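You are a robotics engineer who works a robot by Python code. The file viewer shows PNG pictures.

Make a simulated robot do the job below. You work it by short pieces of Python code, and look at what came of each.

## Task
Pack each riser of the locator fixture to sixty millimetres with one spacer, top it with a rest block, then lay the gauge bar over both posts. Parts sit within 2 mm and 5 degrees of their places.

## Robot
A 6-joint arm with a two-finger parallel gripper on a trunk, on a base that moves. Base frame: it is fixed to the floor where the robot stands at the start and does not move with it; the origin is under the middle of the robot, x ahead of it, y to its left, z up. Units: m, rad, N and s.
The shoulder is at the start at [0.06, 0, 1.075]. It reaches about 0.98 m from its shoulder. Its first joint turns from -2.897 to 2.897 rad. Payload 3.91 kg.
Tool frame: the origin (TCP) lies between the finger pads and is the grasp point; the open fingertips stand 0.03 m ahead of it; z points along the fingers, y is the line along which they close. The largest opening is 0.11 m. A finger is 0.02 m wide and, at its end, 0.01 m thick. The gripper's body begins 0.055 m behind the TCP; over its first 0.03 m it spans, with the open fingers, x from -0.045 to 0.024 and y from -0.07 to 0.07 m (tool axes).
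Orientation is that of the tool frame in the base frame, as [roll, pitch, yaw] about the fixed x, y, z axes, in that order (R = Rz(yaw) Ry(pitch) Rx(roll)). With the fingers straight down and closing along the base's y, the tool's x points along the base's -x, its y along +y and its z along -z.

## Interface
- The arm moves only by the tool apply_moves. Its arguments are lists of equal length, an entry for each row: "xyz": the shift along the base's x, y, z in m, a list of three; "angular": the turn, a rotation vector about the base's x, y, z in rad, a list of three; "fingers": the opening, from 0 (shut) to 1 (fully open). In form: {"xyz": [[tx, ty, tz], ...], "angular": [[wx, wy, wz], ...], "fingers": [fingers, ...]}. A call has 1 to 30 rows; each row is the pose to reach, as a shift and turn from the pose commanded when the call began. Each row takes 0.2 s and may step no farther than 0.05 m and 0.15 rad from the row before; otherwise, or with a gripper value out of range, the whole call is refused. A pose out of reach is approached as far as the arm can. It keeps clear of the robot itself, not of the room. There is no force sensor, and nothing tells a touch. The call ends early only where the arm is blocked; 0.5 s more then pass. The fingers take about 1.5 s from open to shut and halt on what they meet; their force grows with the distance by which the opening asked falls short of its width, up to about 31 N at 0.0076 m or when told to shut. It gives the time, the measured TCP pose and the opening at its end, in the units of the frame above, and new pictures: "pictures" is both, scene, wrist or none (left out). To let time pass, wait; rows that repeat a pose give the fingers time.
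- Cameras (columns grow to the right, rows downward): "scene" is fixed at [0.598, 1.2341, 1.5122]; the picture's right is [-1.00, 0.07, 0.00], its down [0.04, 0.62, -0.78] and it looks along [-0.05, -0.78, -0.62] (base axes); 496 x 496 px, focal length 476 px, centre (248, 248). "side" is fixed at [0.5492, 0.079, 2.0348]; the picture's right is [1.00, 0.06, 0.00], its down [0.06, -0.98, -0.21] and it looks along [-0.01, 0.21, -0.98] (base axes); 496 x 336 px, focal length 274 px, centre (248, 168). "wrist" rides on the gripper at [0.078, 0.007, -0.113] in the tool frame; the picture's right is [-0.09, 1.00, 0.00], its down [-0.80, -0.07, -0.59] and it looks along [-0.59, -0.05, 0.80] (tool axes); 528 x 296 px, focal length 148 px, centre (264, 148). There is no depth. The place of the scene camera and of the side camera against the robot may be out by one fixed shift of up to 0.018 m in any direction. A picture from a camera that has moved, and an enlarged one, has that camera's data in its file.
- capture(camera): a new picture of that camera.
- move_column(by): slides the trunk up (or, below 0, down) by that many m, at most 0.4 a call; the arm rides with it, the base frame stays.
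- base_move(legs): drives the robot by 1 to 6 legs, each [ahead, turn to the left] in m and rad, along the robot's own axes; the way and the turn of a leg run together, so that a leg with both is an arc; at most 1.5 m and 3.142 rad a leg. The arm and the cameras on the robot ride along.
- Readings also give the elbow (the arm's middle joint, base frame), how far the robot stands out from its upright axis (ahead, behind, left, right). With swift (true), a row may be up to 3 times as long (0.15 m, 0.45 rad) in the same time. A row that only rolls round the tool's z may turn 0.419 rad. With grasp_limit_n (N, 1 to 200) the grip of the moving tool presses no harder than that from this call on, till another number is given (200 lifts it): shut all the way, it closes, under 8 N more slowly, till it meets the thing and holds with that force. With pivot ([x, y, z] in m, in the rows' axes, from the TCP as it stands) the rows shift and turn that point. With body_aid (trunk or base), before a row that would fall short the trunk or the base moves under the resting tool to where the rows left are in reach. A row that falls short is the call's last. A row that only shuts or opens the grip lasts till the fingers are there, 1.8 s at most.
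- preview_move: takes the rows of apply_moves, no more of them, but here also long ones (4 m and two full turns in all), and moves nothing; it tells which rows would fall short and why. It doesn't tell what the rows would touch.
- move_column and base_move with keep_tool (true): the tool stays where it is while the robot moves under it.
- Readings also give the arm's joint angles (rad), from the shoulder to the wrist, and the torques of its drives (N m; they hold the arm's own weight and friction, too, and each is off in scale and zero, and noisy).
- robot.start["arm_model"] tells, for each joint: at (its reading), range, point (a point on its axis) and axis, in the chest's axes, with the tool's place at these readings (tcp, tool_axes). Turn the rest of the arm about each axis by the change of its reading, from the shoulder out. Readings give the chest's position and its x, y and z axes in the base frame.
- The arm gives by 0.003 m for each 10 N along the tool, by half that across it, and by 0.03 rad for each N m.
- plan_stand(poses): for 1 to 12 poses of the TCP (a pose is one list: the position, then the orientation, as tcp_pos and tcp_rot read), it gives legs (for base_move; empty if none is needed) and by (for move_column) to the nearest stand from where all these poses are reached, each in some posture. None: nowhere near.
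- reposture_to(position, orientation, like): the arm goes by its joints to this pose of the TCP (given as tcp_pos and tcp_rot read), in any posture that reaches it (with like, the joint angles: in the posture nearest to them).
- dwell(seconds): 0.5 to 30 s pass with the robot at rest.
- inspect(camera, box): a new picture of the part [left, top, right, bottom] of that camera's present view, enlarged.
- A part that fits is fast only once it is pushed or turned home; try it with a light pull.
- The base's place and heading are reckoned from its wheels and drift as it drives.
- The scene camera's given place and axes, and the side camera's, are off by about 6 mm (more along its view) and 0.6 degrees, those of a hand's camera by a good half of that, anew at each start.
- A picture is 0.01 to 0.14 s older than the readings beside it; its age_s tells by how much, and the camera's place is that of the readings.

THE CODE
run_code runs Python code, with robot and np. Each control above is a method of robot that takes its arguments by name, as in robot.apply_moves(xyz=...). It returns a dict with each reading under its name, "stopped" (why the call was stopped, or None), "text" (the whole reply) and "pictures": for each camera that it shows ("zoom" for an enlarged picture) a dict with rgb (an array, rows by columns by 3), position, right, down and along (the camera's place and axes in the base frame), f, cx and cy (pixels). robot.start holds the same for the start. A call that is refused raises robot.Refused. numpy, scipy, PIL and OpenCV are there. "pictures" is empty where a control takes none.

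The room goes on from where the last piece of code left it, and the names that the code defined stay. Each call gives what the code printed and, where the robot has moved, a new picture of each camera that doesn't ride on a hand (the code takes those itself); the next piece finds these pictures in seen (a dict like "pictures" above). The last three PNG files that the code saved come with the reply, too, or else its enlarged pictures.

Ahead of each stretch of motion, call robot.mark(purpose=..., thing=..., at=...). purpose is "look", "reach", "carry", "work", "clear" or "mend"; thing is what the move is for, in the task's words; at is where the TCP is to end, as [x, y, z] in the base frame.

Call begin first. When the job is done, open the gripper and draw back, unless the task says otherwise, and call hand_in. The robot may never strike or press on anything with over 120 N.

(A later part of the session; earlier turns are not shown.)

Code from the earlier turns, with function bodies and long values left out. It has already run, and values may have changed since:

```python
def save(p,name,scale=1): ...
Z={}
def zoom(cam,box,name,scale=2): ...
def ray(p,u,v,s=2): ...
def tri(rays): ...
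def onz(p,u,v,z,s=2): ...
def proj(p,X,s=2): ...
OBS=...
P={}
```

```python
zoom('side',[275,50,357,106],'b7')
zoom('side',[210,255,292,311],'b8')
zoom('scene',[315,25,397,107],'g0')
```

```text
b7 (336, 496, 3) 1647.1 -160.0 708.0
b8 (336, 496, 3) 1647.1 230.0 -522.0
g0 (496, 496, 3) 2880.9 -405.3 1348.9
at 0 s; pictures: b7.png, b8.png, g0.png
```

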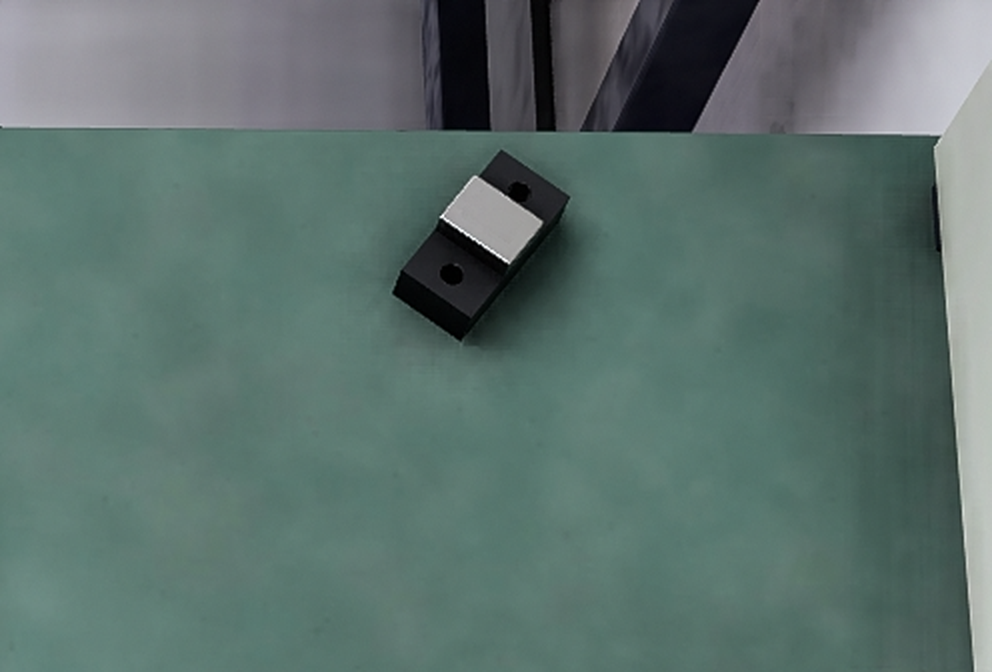

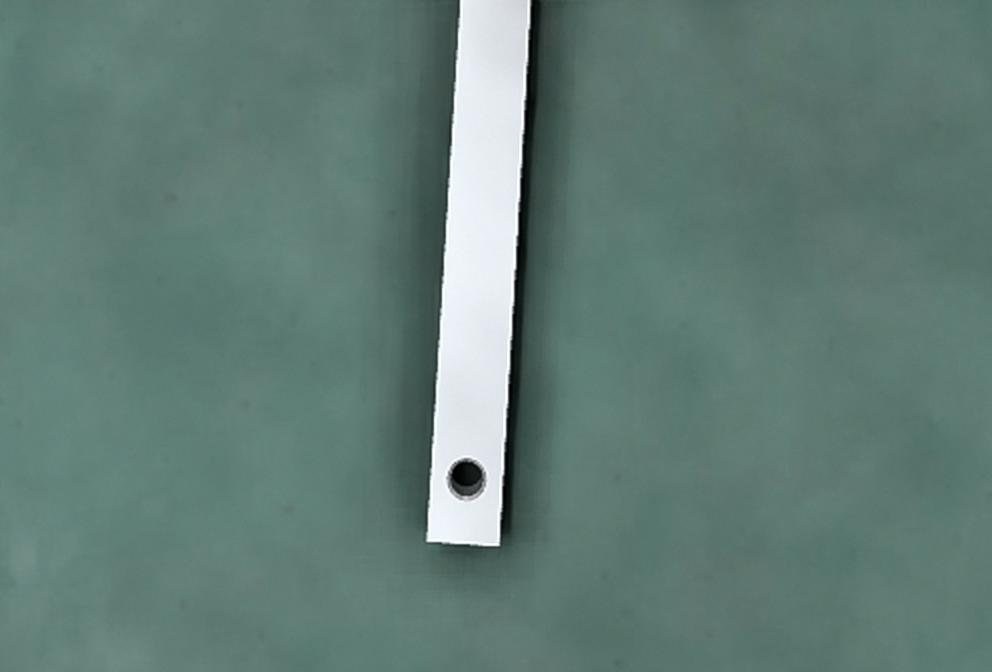

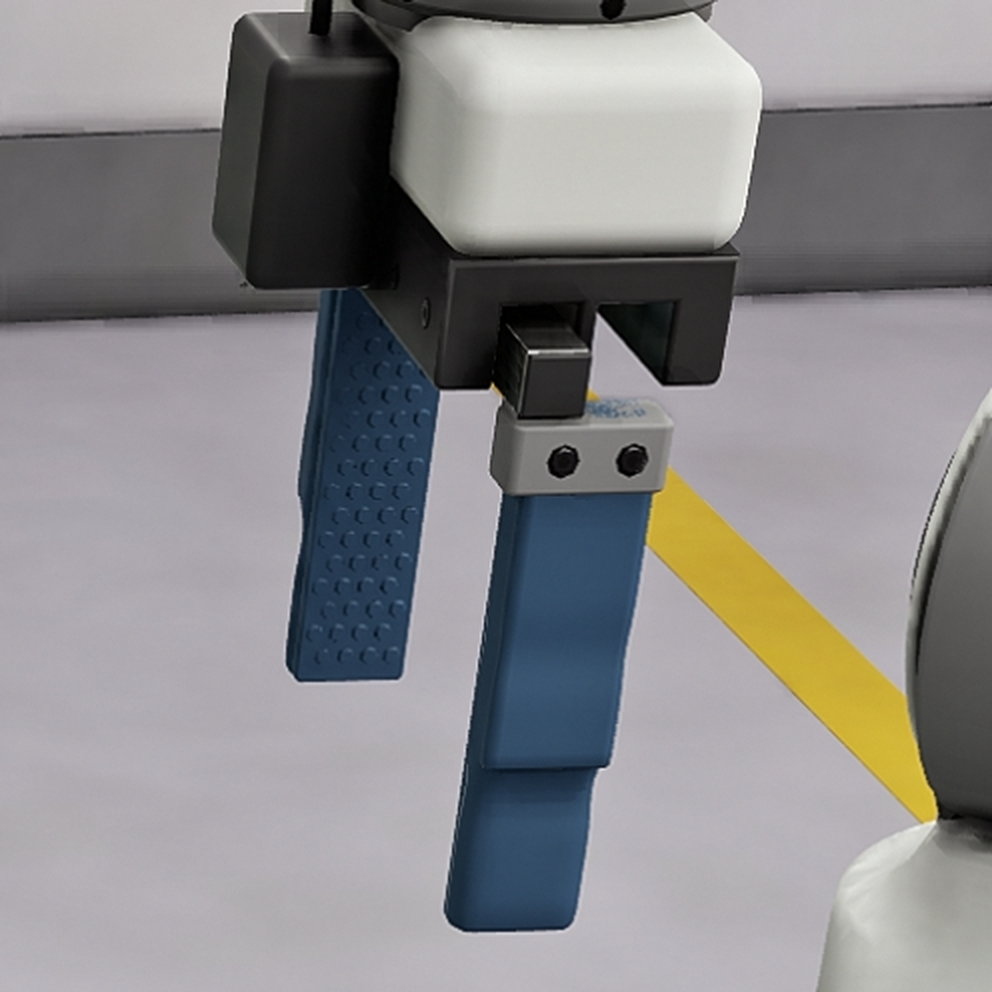

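```python
OBS.update({
's8_h1':[('a4',613,845),('b4',636,151)],
's8_h2':[('a4',403,701),('b4',715,235)],
's8_c1':[('a4',746,812),('b4',581,163)],
's8_c2':[('a4',576,952),('b4',654,101)],
's8_c3':[('a4',268,736),('b4',771,226)],
's8_c4':[('a4',441,604),('b4',698,287)],
's15_h1':[('a5',607,426),('b5',584,486)],
's15_h2':[('a5',362,547),('b5',684,424)],
's15_c1':[('a5',718,456),('b5',531,463)],
's15_c2':[('a5',356,638),('b5',681,369)],
's15_c3':[('a5',246,515),('b5',738,447)],
's15_c4':[('a5',605,341),('b5',587,541)],
's23_h1':[('a7',617,563),('b6',346,216)],
's23_h2':[('a7',372,330),('b6',406,307)],
's23_c1':[('a7',780,541),('b6',293,217)],
's23_c2':[('a7',572,704),('b6',373,174)],
's23_c3':[('a7',213,352),('b6',462,306)],
's23_c4':[('a7',417,204),('b6',380,350)],
'kA_h1':[('a4',466,226),('b4',676,475)],
'kA_h2':[('a4',198,256),('b4',798,471)],
'kA_c1':[('a4',541,285),('b4',644,435)],
'kA_c2':[('a4',138,330),('b4',826,428)],
'kA_c3':[('a4',128,199),('b4',831,514)],
'kA_c4':[('a4',519,156),('b4',646,520)],
'kB_h1':[('a6',449,482),('b4',247,371)],
'kB_h2':[('a6',492,307),('b4',202,480)],
'kB_c1':[('a6',537,541),('b4',218,332)],
'kB_c2':[('a6',338,510),('b4',300,363)],
'kB_c3':[('a6',407,257),('b4',235,522)],
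'kB_c4':[('a6',598,285),('b4',151,490)],
'kC_h1':[('a8',615,318),('b7',451,273)],
'kC_h2':[('a8',334,613),('b7',519,191)],
'kC_c1':[('a8',774,315),('b7',401,271)],
'kC_c2':[('a8',366,756),('b7',501,149)],
'kC_c3':[('a8',166,622),('b7',570,197)],
'kC_c4':[('a8',581,192),('b7',471,320)],
'bar_h1':[('a9',499,830),('b2',159,121)],
'bar_h2':[('a9',445,111),('b8',466,478)],
'bar_c1':[('a9',557,879),('b2',130,64)],
'bar_c2':[('a9',445,882),('b2',197,68)],
'bar_c3':[('a9',398,80),('b8',500,546)],
'bar_c4':[('a9',487,78),('b8',427,542)],
})
for k,o in OBS.items():
    x,e=tri([ray(Z[n],u,v) for n,u,v in o]); P[k]=x
    if k[0] in 'skb': print(k,x,np.round(e,4))
for n in ['s8','s15','s23','kA','kB','kC','bar']:
    h=P[n+'_h2']-P[n+'_h1']; c=[P[n+'_c%d'%i] for i in (1,2,3,4)]
    print(n,(P[n+'_h2']+P[n+'_h1'])/2,np.mean(c,0),np.linalg.norm(h).round(4),np.degrees(np.arctan2(h[1],h[0])).round(1),[np.linalg.norm(c[i]-c[i-1]).round(4) for i in range(4)])
zoom('wrist',[400,85,488,135],'w0a')
zoom('wrist',[300,95,388,145],'w0b')
zoom('wrist',[140,115,228,165],'w0c')
```

```text
boltAn [0.6323 0.4254 0.8538] [0.0043 0.0043]
boltAf [0.7221 0.4307 0.8535] [0.0042 0.0042]
boltBn [0.6557 0.0274 0.8537] [0.0057 0.0057]
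boltBf [0.7456 0.0323 0.853 ] [0.0057 0.0057]
s8_h1 [0.6094 0.6229 0.8416] [0.0033 0.0033]
s8_h2 [0.6419 0.5902 0.8417] [0.0037 0.0037]
s8_c1 [0.5885 0.6167 0.841 ] [0.0034 0.0034]
s8_c2 [0.6154 0.6442 0.8416] [0.0034 0.0034]
s8_c3 [0.6633 0.5957 0.8409] [0.0036 0.0036]
s8_c4 [0.6362 0.5686 0.8413] [0.0035 0.0035]
s15_h1 [0.7778 0.4953 0.8483] [0.0041 0.0041]
s15_h2 [0.815  0.5226 0.8481] [0.004 0.004]
s15_c1 [0.7581 0.5034 0.8476] [0.0044 0.0044]
s15_c2 [0.8131 0.5444 0.8484] [0.0036 0.0036]
s15_c3 [0.8353 0.5145 0.849 ] [0.0039 0.0039]
s15_c4 [0.7801 0.4737 0.8485] [0.0047 0.0047]
s23_h1 [0.4599 0.8077 0.857 ] [0.0028 0.0028]
s23_h2 [0.4864 0.7699 0.8568] [0.0029 0.0029]
s23_c1 [0.4386 0.8059 0.8571] [0.0024 0.0024]
s23_c2 [0.4692 0.8272 0.8564] [0.0027 0.0027]
s23_c3 [0.5083 0.7719 0.8567] [0.0028 0.0028]
s23_c4 [0.4774 0.7503 0.8574] [0.0028 0.0028]
kA_h1 [0.6311 0.4885 0.852 ] [0.0041 0.0041]
kA_h2 [0.6769 0.4932 0.8519] [0.004 0.004]
kA_c1 [0.6184 0.5038 0.8513] [0.0041 0.0041]
kA_c2 [0.6866 0.5111 0.8517] [0.0038 0.0038]
kA_c3 [0.6898 0.4772 0.8515] [0.0038 0.0038]
kA_c4 [0.6214 0.4702 0.8515] [0.0047 0.0047]
kB_h1 [0.4666 0.5187 0.8525] [0.0037 0.0037]
kB_h2 [0.453  0.4743 0.8528] [0.0039 0.0039]
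kB_c1 [0.454  0.5337 0.8521] [0.0034 0.0034]
kB_c2 [0.4862 0.5236 0.8517] [0.0036 0.0036]
kB_c3 [0.4663 0.4589 0.852 ] [0.0036 0.0036]
kB_c4 [0.4338 0.4692 0.8525] [0.0035 0.0035]
kC_h1 [0.8117 0.8102 0.8511] [0.0032 0.0032]
kC_h2 [0.8381 0.8482 0.8511] [0.0032 0.0032]
kC_c1 [0.792  0.8104 0.8501] [0.0032 0.0032]
kC_c2 [0.8305 0.8665 0.8506] [0.0029 0.0029]
kC_c3 [0.8586 0.8475 0.8501] [0.0031 0.0031]
kC_c4 [0.82   0.7908 0.8501] [0.0032 0.0032]
bar_h1 [0.5741 0.1675 0.8505] [0.0051 0.0051]
bar_h2 [ 0.575  -0.1916  0.8506] [0.0064 0.0064]
bar_c1 [0.5624 0.1871 0.85  ] [0.0051 0.0051]
bar_c2 [0.5864 0.1872 0.8503] [0.005 0.005]
bar_c3 [ 0.5874 -0.212   0.8504] [0.0061 0.0061]
bar_c4 [ 0.5633 -0.2124  0.8501] [0.0063 0.0063]
s8 [0.6257 0.6065 0.8416] [0.6258 0.6063 0.8412] 0.0461 -45.2 [np.float64(0.0678), np.float64(0.0385), np.float64(0.0682), np.float64(0.0383)]
s15 [0.7964 0.509  0.8482] [0.7966 0.509  0.8484] 0.0461 36.2 [np.float64(0.037), np.float64(0.0686), np.float64(0.0373), np.float64(0.0687)]
s23 [0.4731 0.7888 0.8569] [0.4734 0.7888 0.8569] 0.0461 -55.0 [np.float64(0.0678), np.float64(0.0373), np.float64(0.0677), np.float64(0.0376)]
kA [0.654  0.4909 0.8519] [0.654  0.4906 0.8515] 0.046 5.9 [np.float64(0.0337), np.float64(0.0686), np.float64(0.034), np.float64(0.0688)]
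kB [0.4598 0.4965 0.8527] [0.4601 0.4964 0.8521] 0.0464 -107.0 [np.float64(0.0676), np.float64(0.0337), np.float64(0.0676), np.float64(0.0341)]
kC [0.8249 0.8292 0.8511] [0.8253 0.8288 0.8502] 0.0463 55.2 [np.float64(0.0341), np.float64(0.0681), np.float64(0.0339), np.float64(0.0685)]
bar [ 0.5746 -0.0121  0.8506] [ 0.5749 -0.0125  0.8502] 0.3591 -89.8 [np.float64(0.3995), np.float64(0.024), np.float64(0.3993), np.float64(0.0241)]
w0a (296, 528, 3) 876.7 -801.6 373.0
w0b (296, 528, 3) 876.7 -209.6 313.8
w0c (296, 528, 3) 876.7 737.6 195.4
at 0 s; pictures: w0a.png, w0b.png, w0c.png
```

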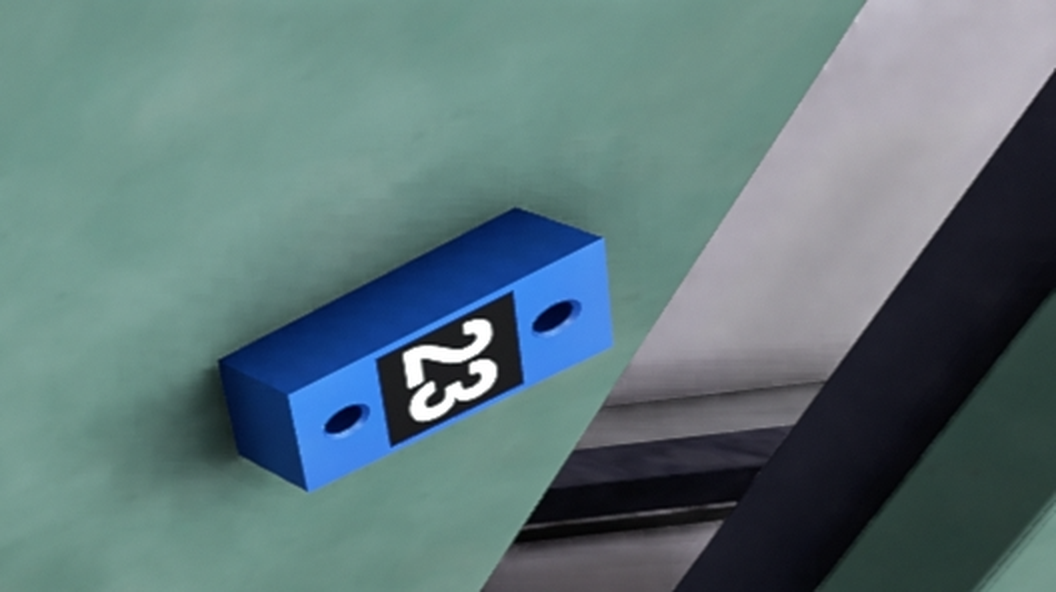

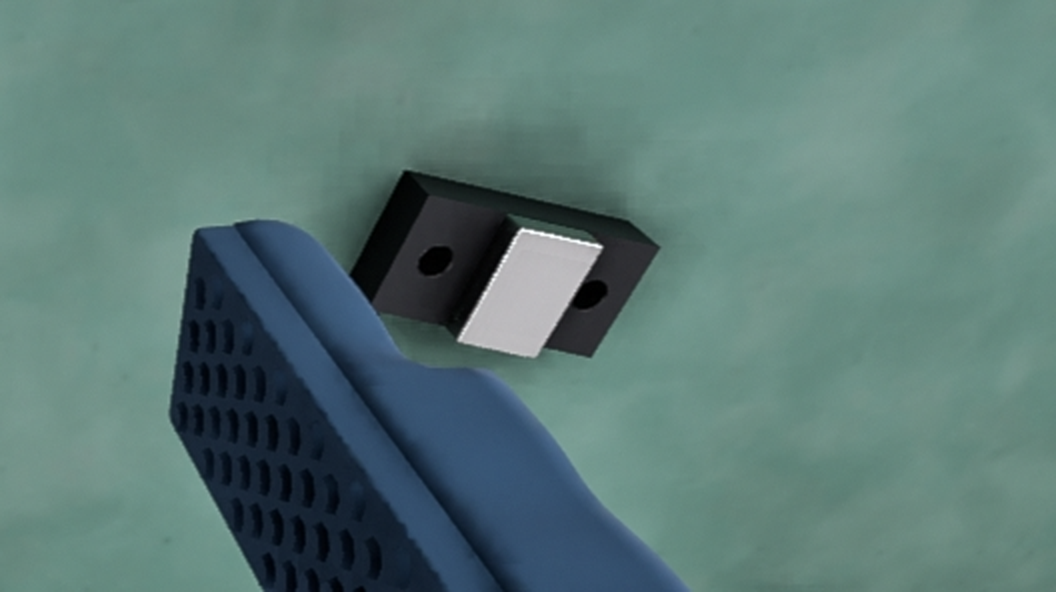

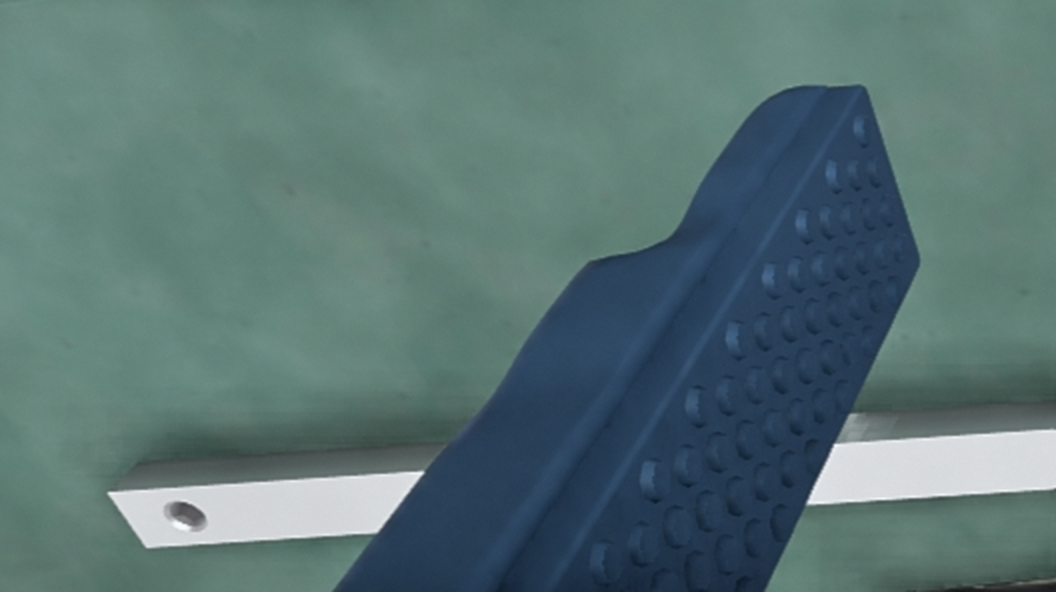

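```python
sc=robot.capture(camera='scene')['pictures']['scene']; sd=robot.capture(camera='side')['pictures']['side']
Z['sc0']=sc;Z['sd0']=sd
for uv in [(215,60),(205,335),(354,62),(372,335)]: print('side table',onz(sd,*uv,0.833,1))
for uv in [(395,433),(265,107),(78,113)]: print('scene table',onz(sc,*uv,0.833,1))
zoom('scene',[280,100,496,400],'r1')
zoom('side',[0,110,240,290],'r2')
zoom('wrist',[30,0,430,150],'r3')
```

```text
side table [0.3378 0.8588 0.833 ]
side table [ 0.4062 -0.3546  0.833 ]
side table [1.0143 0.8915 0.833 ]
side table [ 1.0672 -0.3121  0.833 ]
scene table [0.3464 0.8548 0.833 ]
scene table [ 0.4259 -0.4312  0.833 ]
scene table [ 1.0926 -0.421   0.833 ]
r1 (496, 496, 3) 787.4 86.0 244.7
r2 (336, 496, 3) 512.4 462.9 108.3
r3 (296, 528, 3) 195.5 308.9 195.4
at 0 s; pictures: r1.png, r2.png, r3.png
```

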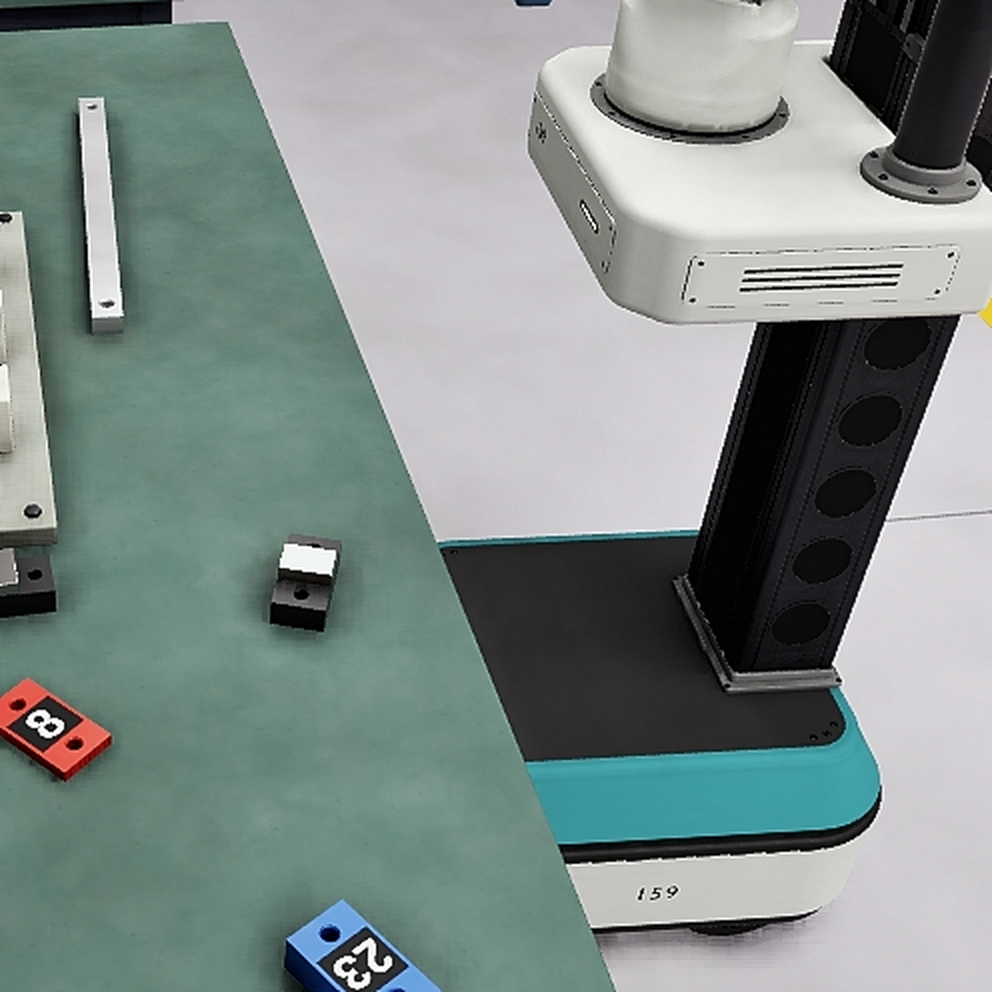

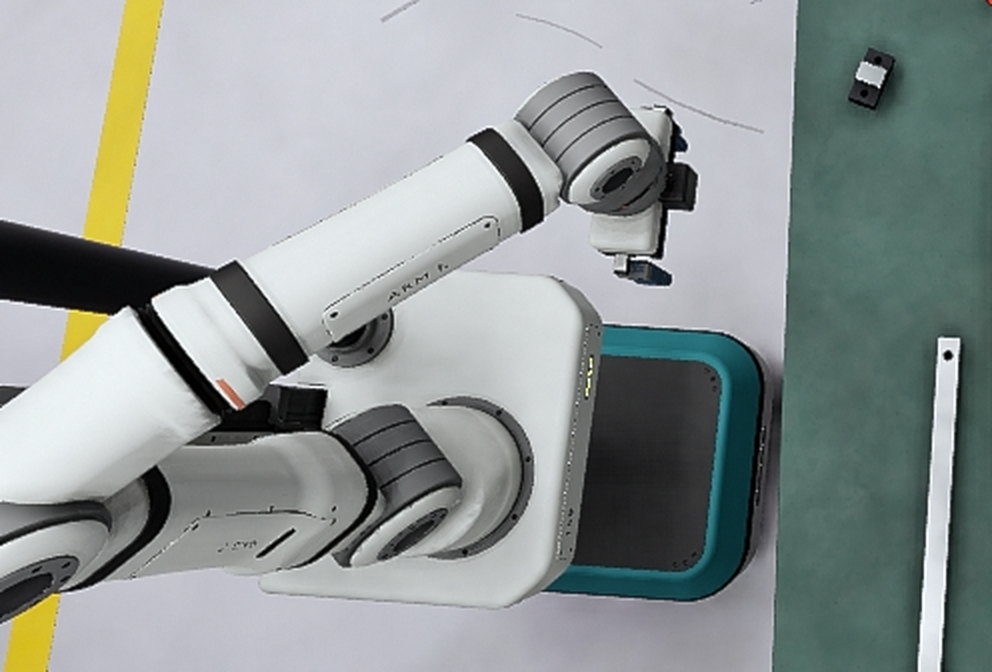

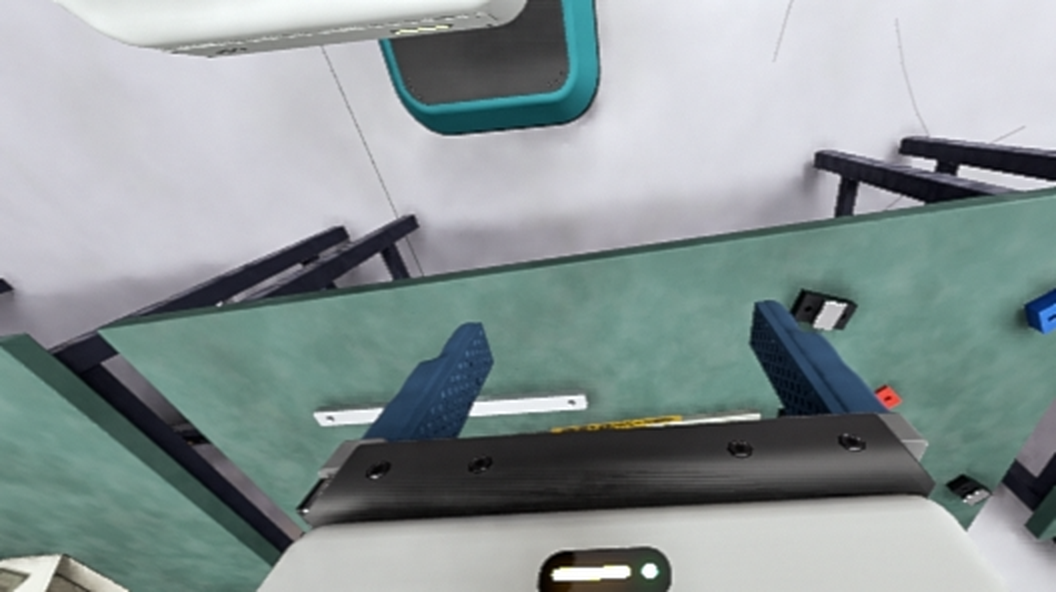

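```python
print('legs',onz(Z['r3'],822,160,0),onz(Z['r3'],410,220,0),onz(Z['r3'],910,145,0),onz(Z['r3'],340,232,0))
print('base front',onz(Z['r3'],440,134,0.2),onz(Z['r3'],590,110,0.2))
# chest points
for a,b in [((587,215),(591,377)),((540,131),(570,518))]:
    print(tri([ray(Z['r1'],*a),ray(Z['r2'],*b)]))
for z in (0.88,0.9,0.92):
    print(z,[onz(Z['r2'],u,v,z) for u,v in [(588,320),(553,275),(555,570),(505,605),(260,590),(450,270)]])
    print('   ',[onz(Z['r1'],u,v,z) for u,v in [(690,105),(920,175),(680,230)]])
print(onz(Z['r1'],670,322,0.82),onz(Z['r1'],670,322,0.80))
from scipy.spatial.transform import Rotation as Rot
def Rdown(yaw): # yaw=0: start orientation
    return Rot.from_euler('z',yaw).as_matrix()@np.diag([-1.,1,-1])
def eul(R): return Rot.from_matrix(R).as_euler('xyz')
poses=[[0.825,0.829,0.866,*eul(Rdown(np.radians(55)))],[0.575,-0.012,0.866,*eul(Rdown(np.radians(90)))],[0.695,0.12,0.98,*eul(Rdown(0))],[0.796,0.509,0.866,*eul(Rdown(0.6))],[0.473,0.789,0.866,*eul(Rdown(-0.96))],[0.825,0.829,0.96,*eul(Rdown(np.radians(55)))]]
print(robot.plan_stand(poses=[list(map(float,p)) for p in poses]))
```

```text
legs [0.409  0.8254 0.    ] [ 0.4602 -0.3955  0.    ] [0.3938 1.0601 0.    ] [ 0.4749 -0.6266  0.    ]
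base front [ 0.2501 -0.149   0.2   ] [0.2361 0.2001 0.2   ]
(array([0.1798, 0.1145, 0.8866]), [np.float64(0.004637814103344232), np.float64(0.004637814103344085)])
(array([ 0.1794, -0.0362,  0.8886]), [np.float64(0.00629799600875336), np.float64(0.006297996008753199)])
0.88 [array([0.1612, 0.1785, 0.88  ]), array([0.1146, 0.2269, 0.88  ]), array([ 0.1613, -0.0906,  0.88  ]), array([ 0.113 , -0.1294,  0.88  ]), array([-0.1508, -0.1311,  0.88  ]), array([-0.0032,  0.225 ,  0.88  ])]
    [array([ 0.0286, -0.0952,  0.88  ]), array([-0.1236,  0.054 ,  0.88  ]), array([0.1123, 0.134 , 0.88  ])]
0.9 [array([0.1679, 0.1768, 0.9   ]), array([0.1222, 0.2243, 0.9   ]), array([ 0.168 , -0.0877,  0.9   ]), array([ 0.1205, -0.1258,  0.9   ]), array([-0.1386, -0.1275,  0.9   ]), array([0.0063, 0.2225, 0.9   ])]
    [array([ 0.0467, -0.0531,  0.9   ]), array([-0.1008,  0.0914,  0.9   ]), array([0.1277, 0.1688, 0.9   ])]
0.92 [array([0.1746, 0.1751, 0.92  ]), array([0.1297, 0.2217, 0.92  ]), array([ 0.1747, -0.0847,  0.92  ]), array([ 0.1281, -0.1221,  0.92  ]), array([-0.1265, -0.1238,  0.92  ]), array([0.0159, 0.22  , 0.92  ])]
    [array([ 0.0647, -0.0111,  0.92  ]), array([-0.0779,  0.1287,  0.92  ]), array([0.143 , 0.2036, 0.92  ])]
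[0.1223 0.1774 0.82  ] [0.1086 0.1469 0.8   ]
{'stopped': None, 'text': 'legs: [[0.0, 0.785], [0.5303, 0.0], [0.0, -0.785]]\nby: 0.1', 'legs': [[0.0, 0.785], [0.5303, 0.0], [0.0, -0.785]], 'by': 0.1, 'pictures': {}}
at 0 s; pictures: scene, side
```

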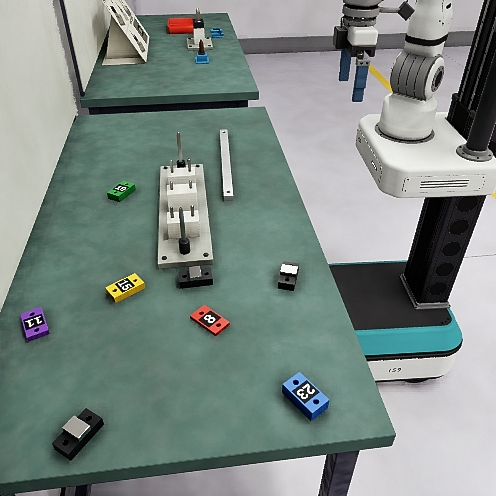

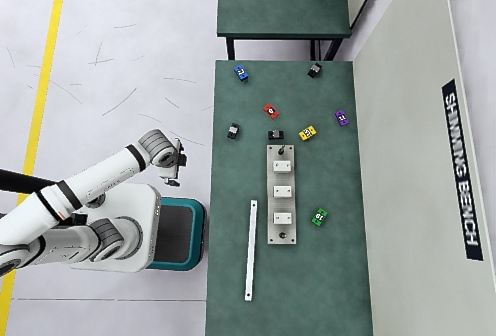

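```python
zoom('side',[130,135,212,191],'g0s')
zoom('wrist',[385,160,473,210],'w0d')
zoom('wrist',[235,135,323,185],'w0e')
st=robot.start
print(st['tcp_pos'],st['tcp_rot'])
for k in ['w0a','w0d']: print({a:b for a,b in Z[k].items() if a!='rgb'})
```

```text
g0s (336, 496, 3) 1647.1 710.0 198.0
w0d (296, 528, 3) 876.7 -712.8 -71.0
w0e (296, 528, 3) 876.7 175.2 77.0
[0.3084, 0.2539, 1.1603] [-3.141, -0.002, 3.14]
{'position': array([0.2285, 0.2622, 1.2735]), 'right': array([0.0883, 0.9961, 0.0008]), 'down': array([ 0.8019, -0.0715,  0.5931]), 'along': array([ 0.5909, -0.0517, -0.8051]), 'f': 876.7, 'cx': -801.6, 'cy': 373.0, 'age_s': 0.026}
{'position': array([0.2285, 0.2622, 1.2735]), 'right': array([0.0883, 0.9961, 0.0008]), 'down': array([ 0.8019, -0.0715,  0.5931]), 'along': array([ 0.5909, -0.0517, -0.8051]), 'f': 876.7, 'cx': -712.8, 'cy': -71.0, 'age_s': 0.026}
at 0 s; pictures: g0s.png, w0d.png, w0e.png
```

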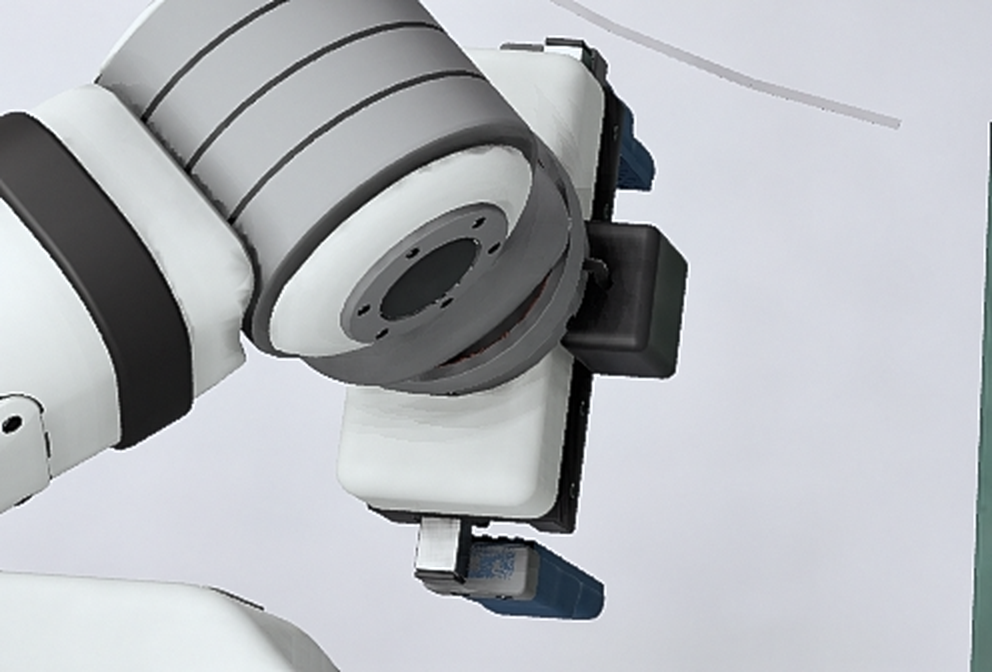

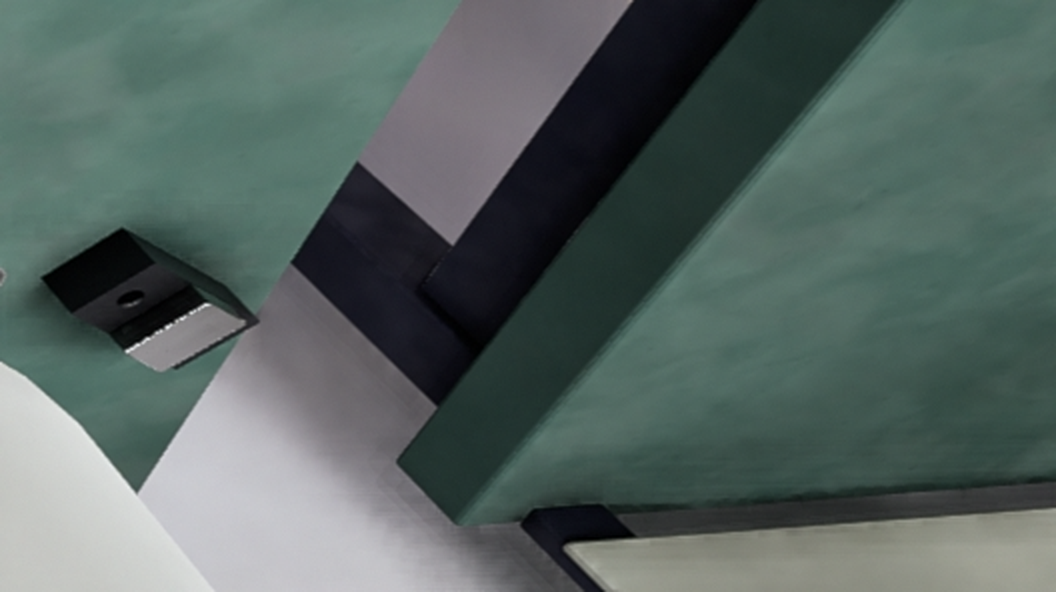

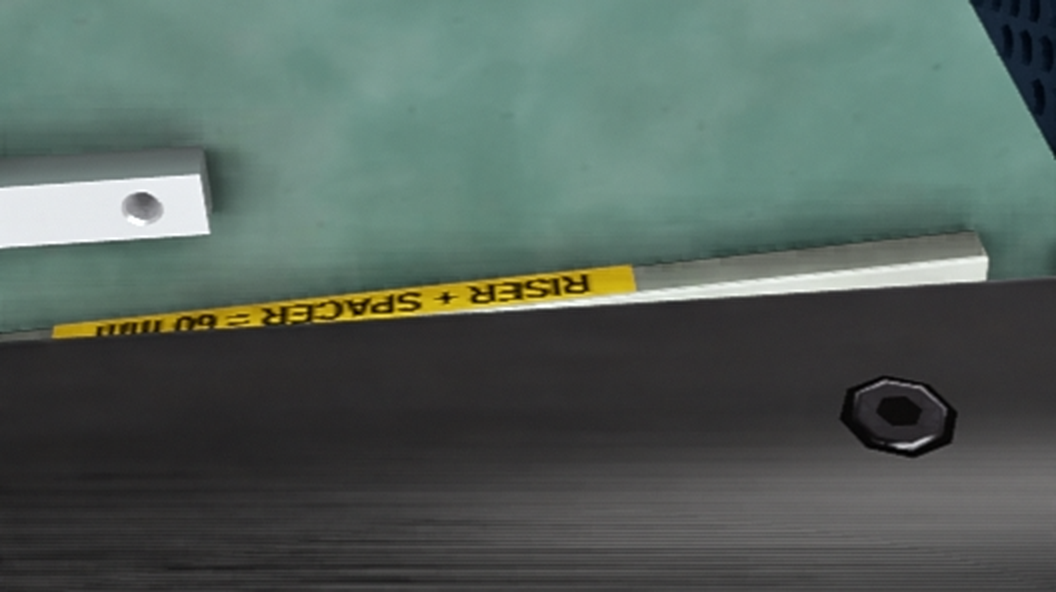

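```python
from scipy.optimize import least_squares
def Rof(r): return Rot.from_euler('xyz',r['tcp_rot']).as_matrix()
STOP={0:dict(p=np.array(st['tcp_pos']),R=Rof(st),gap=st['finger_gap'],epoch=0)}
PICSTOP={k:0 for k in Z}
def camof(p):
    if np.allclose(p['position'],[0.598,1.2341,1.5122],atol=1e-3): return 'scene'
    if np.allclose(p['position'],[0.5492,0.079,2.0348],atol=1e-3): return 'side'
    return 'wrist'
def axes(p):
    M=np.array([p['right'],p['down'],p['along']]).T
    U,_,Vt=np.linalg.svd(M); return U@Vt
pw=Z['w0a']; Wp=STOP[0]['R'].T@(pw['position']-STOP[0]['p']); WR=STOP[0]['R'].T@axes(pw)
print(Wp,WR)
for k,o in {'s23_h1':('w0a',556,318),'s23_h2':('w0a',347,421),'s23_c1':('w0a',604,238),'s23_c2':('w0a',613,346),'s23_c3':('w0a',307,492),'s23_c4':('w0a',289,394),
 'kB_h2':('w0b',435,261),'kB_c1':('w0b',661,247),'kB_c2':('w0b',591,358),'kB_c4':('w0b',429,194),
 'bar_h2':('w0c',186,516),'bar_c4':('w0c',107,492),'bar_c3':('w0c',147,548),
 'bar_h1':('w0e',142,208),'bar_c1':('w0e',201,174),'bar_c2':('w0e',210,234),'plAn':('w0e',988,255),
 'kC_h1':('w0d',131,299),'kC_c2':('w0d',259,321)}.items(): OBS[k].append(o)
# tool-fixed points: (stop-independent) function of gap
def ftip(sx,sy): return lambda g: np.array([sx*0.01,sy*g/2,0.03])
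for nm,pic in [('g0',Z['g0']),('w0b',Z['w0b']),('w0c',Z['w0c']),('g0s',Z['g0s'])]:
    print(nm,[(sx,sy,proj(pic,STOP[0]['p']+STOP[0]['R']@ftip(sx,sy)(0.11)).round(0)) for sx in (1,-1) for sy in (1,-1)])
```

```text
[ 0.0801  0.0081 -0.113 ] [[-0.0867 -0.8008 -0.5926]
 [ 0.9962 -0.0706 -0.0503]
 [-0.0016 -0.5947  0.8039]]
g0 [(1, 1, array([595., 987.])), (1, -1, array([442., 753.])), (-1, 1, array([478., 990.])), (-1, -1, array([335., 756.]))]
w0b [(1, 1, array([179., 261.])), (1, -1, array([-1045.,   359.])), (-1, 1, array([154., 457.])), (-1, -1, array([-984.,  542.]))]
w0c [(1, 1, array([2073.,   25.])), (1, -1, array([849., 123.])), (-1, 1, array([2049.,  220.])), (-1, -1, array([910., 305.]))]
g0s [(1, 1, array([591., 207.])), (1, -1, array([544., 590.])), (-1, 1, array([661., 211.])), (-1, -1, array([616., 594.]))]
at 0 s; pictures: none, as the robot has not moved
```

```python
TOBS=[ # (picture, function of gap -> tool point, u, v, sigma px)
('w0b',ftip(1,1),196,226,4),('w0b',ftip(-1,1),169,417,4),('w0c',ftip(1,-1),863,84,4),('w0c',ftip(-1,-1),921,263,4),
('g0',ftip(1,-1),402,681,3),('g0',ftip(-1,-1),296,683,3)]
LEVEL=[['p1n','p1f','p2n','p2f','p3n','p3f'],['postA_tip','postB_tip'],['boltAn','boltAf','boltBn','boltBf'],['plAn','plAf','plBn','plBf']]
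for n in ['r1','r2','r3']: LEVEL.append([n+'_'+s for s in ['An','Af','Bn','Bf']])
for n in ['s8','s15','s23','bar']: LEVEL.append([n+s for s in ['_h1','_h2','_c1','_c2','_c3','_c4']])
LEVEL.append([n+s for n in ['kA','kB','kC'] for s in ['_h1','_h2','_c1','_c2','_c3','_c4']])
DZ=[('s23_h1','s8_h1',0.015),('s15_h1','s8_h1',0.007)]
DIST=[('postA_tip','postB_tip',0.36,0.0007),('bar_h1','bar_h2',0.36,0.0007)]
CAL=dict(scene=np.zeros(6),side=np.zeros(6),wrist=np.zeros(6),ep=np.zeros(3),stops={})
def stoppose(s,C):
    S=STOP[s]; d=C['stops'].get(s,np.zeros(6))
    R=Rot.from_rotvec(d[3:]).as_matrix()@S['R']; p=S['p']+d[:3]
    if S['epoch']==0 and any(t['epoch']==1 for t in STOP.values()):
        E=Rot.from_rotvec([0,0,C['ep'][2]]).as_matrix(); p=E@p+np.array([C['ep'][0],C['ep'][1],0]); R=E@R
    return p,R
AX={}
def campose(name,C):
    p=Z[name]
    if name not in AX: AX[name]=(camof(p),axes(p))
    c,A=AX[name]; d=C[c]
    if c=='wrist':
        tp,tR=stoppose(PICSTOP[name],C)
        return tp+tR@(Wp+d[:3]), tR@Rot.from_rotvec(d[3:]).as_matrix()@WR
    return p['position']+d[:3], Rot.from_rotvec(d[3:]).as_matrix()@A
def cpic(name,C=None):
    o,A=campose(name,C or CAL); p=Z[name]
    return dict(position=o,right=A[:,0],down=A[:,1],along=A[:,2],f=p['f'],cx=p['cx'],cy=p['cy'],rgb=p['rgb'])
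def BA(verbose=True):
    names=list(OBS); stops=list(STOP)
    def unpack(x):
        C=dict(scene=x[0:6],side=x[6:12],wrist=x[12:18],ep=x[18:21],stops={s:x[24+6*i:30+6*i] for i,s in enumerate(stops)})
        X=x[24+6*len(stops):].reshape(-1,3); return C,x[21:24],X
    idx={n:i for i,n in enumerate(names)}
    bypic={}
    for n in names:
        for o in OBS[n]: bypic.setdefault(o[0],[]).append((idx[n],o[1],o[2],o[3] if len(o)>3 else 1.5))
    bypic={k:np.array(v,float) for k,v in bypic.items()}
    def res(x,det=False):
        C,sh,X=unpack(x); r=[]; D={}
        for k,v in bypic.items():
            o,A=campose(k,C); q=(X[v[:,0].astype(int)]-o)@A; p=Z[k]
            e=np.c_[2*(p['cx']+p['f']*q[:,0]/q[:,2])-v[:,1],2*(p['cy']+p['f']*q[:,1]/q[:,2])-v[:,2]]
            D[k]=e; r.append((e/v[:,3:4]).ravel())
        for j,(k,fn,u,v,sg) in enumerate(TOBS):
            tp,tR=stoppose(PICSTOP[k],C); e=proj(cpic(k,C),tp+tR@fn(STOP[PICSTOP[k]]['gap']))-[u,v]; D['T%d'%j+k]=e[None]; r.append(e/sg)
        for L in LEVEL:
            z=X[[idx[n] for n in L if n in idx],2]; r.append((z-z.mean())/0.0002)
        for a,b,d in DZ: r.append([(X[idx[a],2]-X[idx[b],2]-d)/0.0002])
        for a,b,d,s in DIST: r.append([(np.linalg.norm(X[idx[a]]-X[idx[b]])-d)/s])
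        r+= [sh/0.01,(C['scene'][:3]-sh)/0.006,(C['side'][:3]-sh)/0.006,C['scene'][3:]/0.01,C['side'][3:]/0.01,C['wrist'][:3]/0.003,C['wrist'][3:]/0.006,C['ep']/[0.02,0.02,0.03]]
        for s in stops: r+=[C['stops'][s][:3]/0.0004,C['stops'][s][3:]/0.002]
        return D if det else np.concatenate([np.ravel(a) for a in r])
    x0=np.concatenate([CAL['scene'],CAL['side'],CAL['wrist'],CAL['ep'],np.zeros(3)]+[CAL['stops'].get(s,np.zeros(6)) for s in stops]+[P[n] for n in names])
    s=least_squares(res,x0,loss='soft_l1',f_scale=2,x_scale=0.001,max_nfev=25)
    C,sh,X=unpack(s.x); CAL.update(C)
    for n in names: P[n]=X[idx[n]].copy()
    cov=np.linalg.inv(s.jac.T@s.jac); sd=np.sqrt(np.diag(cov))
    if verbose:
        for k in ['scene','side','wrist','ep']: print(k,C[k])
        print('wrist sd',sd[12:18]); print('p2n',P['p2n'],'sd',sd[24+6*len(stops)+3*idx['p2n']:][:3])
        print({k:float(np.abs(e).max().round(1)) for k,e in res(s.x,True).items()})
        print({k:v.round(4) for k,v in C['stops'].items()})
    return res(s.x,True)
def part(n):
    h=P[n+'_h2']-P[n+'_h1']; c=np.array([P[n+'_c%d'%i] for i in (1,2,3,4)])
    ctr=(c.sum(0)+P[n+'_h1']+P[n+'_h2'])/6
    pts=np.vstack([c,P[n+'_h1'],P[n+'_h2']])[:,:2]-ctr[:2]
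    w,V=np.linalg.eigh(pts.T@pts); a=V[:,1]; a=a if a[0]>0 else -a
    return ctr,np.arctan2(a[1],a[0])
import time;t=time.time()
D=BA();print(time.time()-t)
for n in ['s8','s15','s23','kA','kB','kC','bar']: c,a=part(n);print(n,c,np.degrees(a).round(2))
for k in ['postA_tip','postB_tip','p1n','p1f','p2n','p2f','p3n','p3f','plAn','r1_An','r2_An','r3_An']: print(k,P[k])
```

```text
scene [-0.0014 -0.0044 -0.0129 -0.0003  0.0012 -0.0074]
side [-0.0013 -0.0012 -0.0117 -0.0001 -0.0012 -0.0004]
wrist [-0.002  -0.0018 -0.0037  0.0001 -0.0003 -0.0039]
ep [-0.  0.  0.]
wrist sd [0.0004 0.0005 0.0005 0.002  0.0021 0.0029]
p2n [0.6609 0.226  0.9127] sd [0.0009 0.0013 0.0022]
{'a1': 0.7, 'b1': 1.4, 'a2': 1.1, 'b2': 1.7, 'b3': 1.1, 'w0e': 0.9, 'a4': 1.0, 'b4': 3.1, 'a5': 1.1, 'b5': 2.5, 'a7': 0.8, 'b6': 1.6, 'w0a': 1.1, 'a6': 0.8, 'w0b': 1.1, 'a8': 0.6, 'b7': 1.6, 'w0d': 2.1, 'a9': 1.0, 'b8': 0.8, 'w0c': 0.9, 'T0w0b': 8.7, 'T1w0b': 7.3, 'T2w0c': 6.3, 'T3w0c': 6.5, 'T4g0': 2.3, 'T5g0': 0.5}
{0: array([0.0001, 0.0001, 0.0022, 0.0002, 0.0002, 0.0008])}
19.527443170547485
s8 [0.6223 0.6042 0.8317] -45.73
s15 [0.7923 0.5061 0.839 ] 36.15
s23 [0.471  0.7867 0.8467] -55.27
kA [0.6502 0.4885 0.8418] 5.64
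kB [0.4565 0.4951 0.8418] 72.52
kC [0.8218 0.825  0.8418] 55.14
bar [ 0.5691 -0.0134  0.8398] 89.91
postA_tip [0.674  0.4064 0.9553]
postB_tip [0.6937 0.0479 0.9552]
p1n [0.6551 0.3353 0.9127]
p1f [0.7009 0.3378 0.9127]
p2n [0.6609 0.226  0.9127]
p2f [0.7071 0.2285 0.9126]
p3n [0.6669 0.1169 0.9127]
p3f [0.7127 0.119  0.9127]
plAn [0.6129 0.4373 0.8388]
r1_An [0.6412 0.3558 0.8841]
r2_An [0.647  0.2469 0.8909]
r3_An [0.6531 0.1375 0.8759]
at 0 s; pictures: none, as the robot has not moved
```

```python
robot.mark(purpose='reach',thing='23 mm spacer',at=[0.471,0.787,0.862])
r=robot.base_move(legs=[[0,1.30],[0.50,0]])
print(r['text'])
last=r
```

```text
time_s: 6.9
tcp_pos: [-0.0375, 0.8367, 1.1606]
tcp_rot: [3.141, 0.003, -1.827]
finger_gap: 0.1101
joint angles: [-0.798, -0.094, 0.0, 2.072, 0.0, 1.162, 0.798]
joint torques: [-0.32, -12.25, 0.05, -7.57, -0.05, -0.15, 0.0]
elbow: [0.1452, 0.5323, 1.4776]
trunk travel left (down, up): [-0.5, 0.11]
robot x, y, heading: [0.1298, 0.4705, 1.315]
stands out: [0.363, 0.26, 0.324, 0.263]
chest position: [0.1304, 0.4748, 1.0752]
chest axes: [[0.2534, 0.9674, -0.0001], [-0.9674, 0.2534, -0.0001], [-0.0001, 0.0001, 1.0]]
at 7 s; pictures: scene, side
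```

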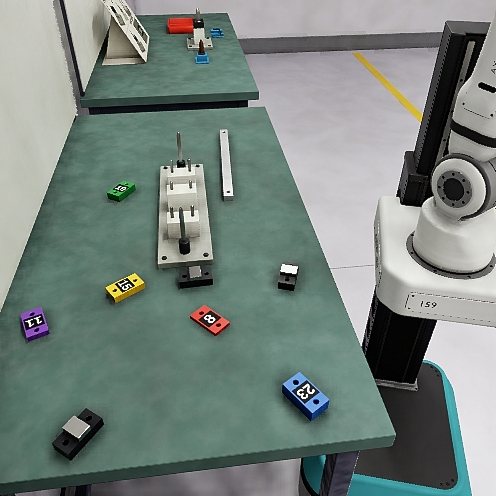

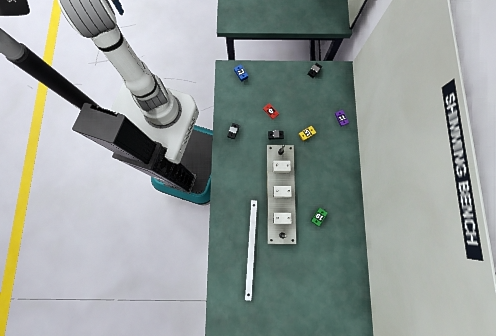

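```python
CMD=dict(p=np.array(last['tcp_pos']),R=Rdown(1.3146),f=1.0)
def yawof(R): return np.arctan2(-R[1,0],-R[0,0])
def dense(pts,blend):
    pts=[np.array(p,float) for p in pts]; out=[pts[0]]
    def line(a,b): 
        n=max(2,int(np.linalg.norm(b-a)/0.0005)); return [a+(b-a)*t for t in np.linspace(0,1,n)[1:]]
    for i in range(1,len(pts)-1):
        a,b,c=pts[i-1],pts[i],pts[i+1]; bl=blend[i-1] if np.ndim(blend) else blend
        la,lc=np.linalg.norm(b-a),np.linalg.norm(c-b)
        da=min(bl,la*(0.5 if i>1 else 0.95)); dc=min(bl,lc*(0.5 if i<len(pts)-2 else 0.95))
        s=b+(a-b)/la*da; e=b+(c-b)/lc*dc
        out+=line(out[-1],s)
        out+=[(1-t)**2*s+2*t*(1-t)*b+t*t*e for t in np.linspace(0,1,120)[1:]]
    out+=line(out[-1],pts[-1]); return np.array(out)
def sm(t): t=np.clip(t,0,1); return t*t*(3-2*t)
def plan(wps,R1=None,f1=None,blend=0.06,rot=(0,1),fin=(0,1),v=0.046,w=0.14,ramp=2.5):
    """rows (abs pos, abs R, finger) along a rounded path; rot/fin: share of the path in which hand turns / fingers move"""
    X=dense([CMD['p']]+list(wps),blend); L=np.r_[0,np.cumsum(np.linalg.norm(np.diff(X,axis=0),axis=1))]; u=L/max(L[-1],1e-9)
    R1=CMD['R'] if R1 is None else R1; f1=CMD['f'] if f1 is None else f1
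    rv=Rot.from_matrix(R1@CMD['R'].T).as_rotvec(); a=np.clip((u-rot[0])/(rot[1]-rot[0]),0,1)
    cost=np.r_[0,np.cumsum(np.maximum(np.diff(L)/v,np.diff(a)*np.linalg.norm(rv)/w)+1e-9)]
    N=max(2,int(np.ceil(cost[-1])))
    while True:
        k=np.arange(N)+0.5; sp=np.minimum(1,np.minimum(k/ramp,(N-k)/ramp))
        if sp.sum()>=cost[-1]: break
        N+=1
    s=np.cumsum(sp)/sp.sum()*cost[-1]
    rows=[]
    for si in s:
        p=np.array([np.interp(si,cost,X[:,j]) for j in range(3)]); ai=np.interp(si,cost,a); ui=np.interp(si,cost,u)
        rows.append((p,Rot.from_rotvec(rv*ai).as_matrix()@CMD['R'],CMD['f']+(f1-CMD['f'])*np.clip((ui-fin[0])/(fin[1]-fin[0]),0,1)))
    return rows
def args(rows):
    return dict(xyz=[(p-CMD['p']).tolist() for p,R,f in rows],angular=[Rot.from_matrix(R@CMD['R'].T).as_rotvec().tolist() for p,R,f in rows],fingers=[float(f) for p,R,f in rows])
def prev(rows): return robot.preview_move(**args(rows))['text']
def run(rows,**kw):
    global last
    for i in range(0,len(rows),30):
        ch=rows[i:i+30]; r=robot.apply_moves(**args(ch),**kw); last=r
        if r['stopped']: print('STOPPED',r['text']); return r
        CMD.update(p=ch[-1][0].copy(),R=ch[-1][1].copy(),f=ch[-1][2])
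    e=Rot.from_matrix(Rof(r)@CMD['R'].T).as_rotvec()
    print('t',r['time_s'],'rows',len(rows),'tcp',r['tcp_pos'],'err',np.array(r['tcp_pos'])-CMD['p'],'rot err',e,'gap',r['finger_gap'],'q',r['joint angles'],'tau',r['joint torques'],'chest',r['chest position'])
    return r
c,a=part('s23')
rows=plan([[0.2,0.92,1.12],[c[0],c[1],1.02],[c[0],c[1],0.935]],Rdown(a),0.6,blend=[0.2,0.07],rot=(0,0.9))
print(len(rows),prev(rows))
test=[(np.array(p),Rdown(np.radians(y)),0.6) for p,y in [([0.25,0.9,1.1],20),([0.471,0.787,0.86],-55),([0.69,0.118,0.99],3),([0.822,0.825,0.96],55),([0.822,0.825,0.856],55),([0.4565,0.495,0.856],72),([0.569,-0.013,0.856],-0.0),([0.569,-0.013,0.856],-89),([0.684,0.227,1.01],-87)]]
print(prev(test))
```

```text
21 every row is in reach
every row is in reach
at 7 s; pictures: scene, side
```

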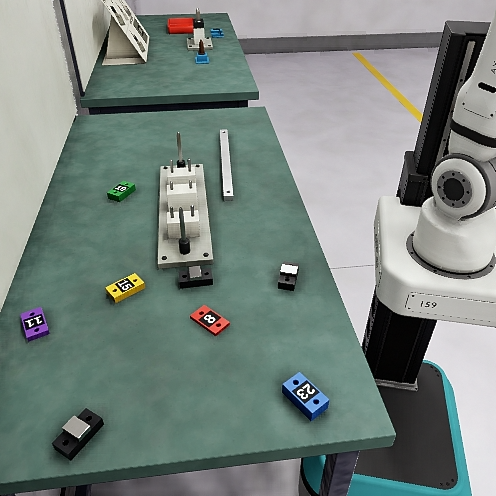

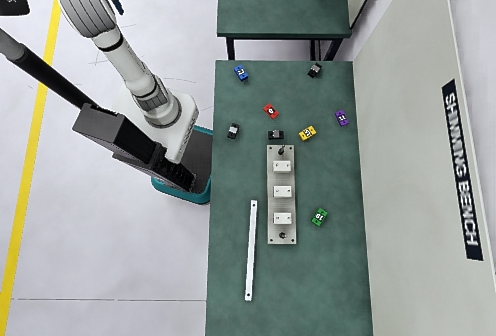

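```python
def newstop(r=None):
    r=r or last; s=max(STOP)+1
    STOP[s]=dict(p=np.array(r['tcp_pos']),R=Rof(r),gap=r['finger_gap'],epoch=1,cmd=dict(p=CMD['p'].copy(),R=CMD['R'].copy())); return s
def cur(): return max(STOP)
def cap(cam,name,scale=2,sv=True):
    p=robot.capture(camera=cam)['pictures'][cam]; Z[name]=p; PICSTOP[name]=cur()
    if sv: save(p,name+'.png',scale)
    return p
def zoom(cam,box,name,scale=2,sv=True):
    p=robot.inspect(camera=cam,box=[int(b) for b in box])['pictures']['zoom']; Z[name]=p; PICSTOP[name]=cur()
    if sv: save(p,name+'.png',scale)
    return p
SZ=dict(scene=(496,496),side=(496,336),wrist=(528,296))
def zat(cam,X,name,k=6,sv=True):
    full='_f_%s_%d'%(cam,cur())
    if full not in Z: cap(cam,full,sv=False)
    u,v=proj(cpic(full),X,1); W,H=SZ[cam]; w,h=W/k,H/k
    l=np.clip(u-w/2,0,W-w); t=np.clip(v-h/2,0,H-h)
    return zoom(cam,[round(l),round(t),round(l+w),round(t+h)],name,sv=sv)
def pred(name,keys):
    H,W=Z[name]['rgb'].shape[:2]; c=cpic(name); out={}
    for k in keys:
        uv=proj(c,P[k])
        if 0<uv[0]<2*W and 0<uv[1]<2*H: out[k]=tuple(int(round(x)) for x in uv)
    print(name,out)
s=newstop(); p=cap('wrist','w1')
print(STOP[s]['R'].T@(p['position']-STOP[s]['p']))
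zat('wrist',P['s23_h1'],'w1a'); pred('w1a',OBS)
```

```text
[ 0.0764  0.0097 -0.1131]
w1a {'s23_h1': (528, 295), 's23_h2': (319, 201), 's23_c1': (583, 265), 's23_c2': (568, 368), 's23_c3': (266, 233), 's23_c4': (269, 119)}
at 7 s; pictures: w1.png, w1a.png
```

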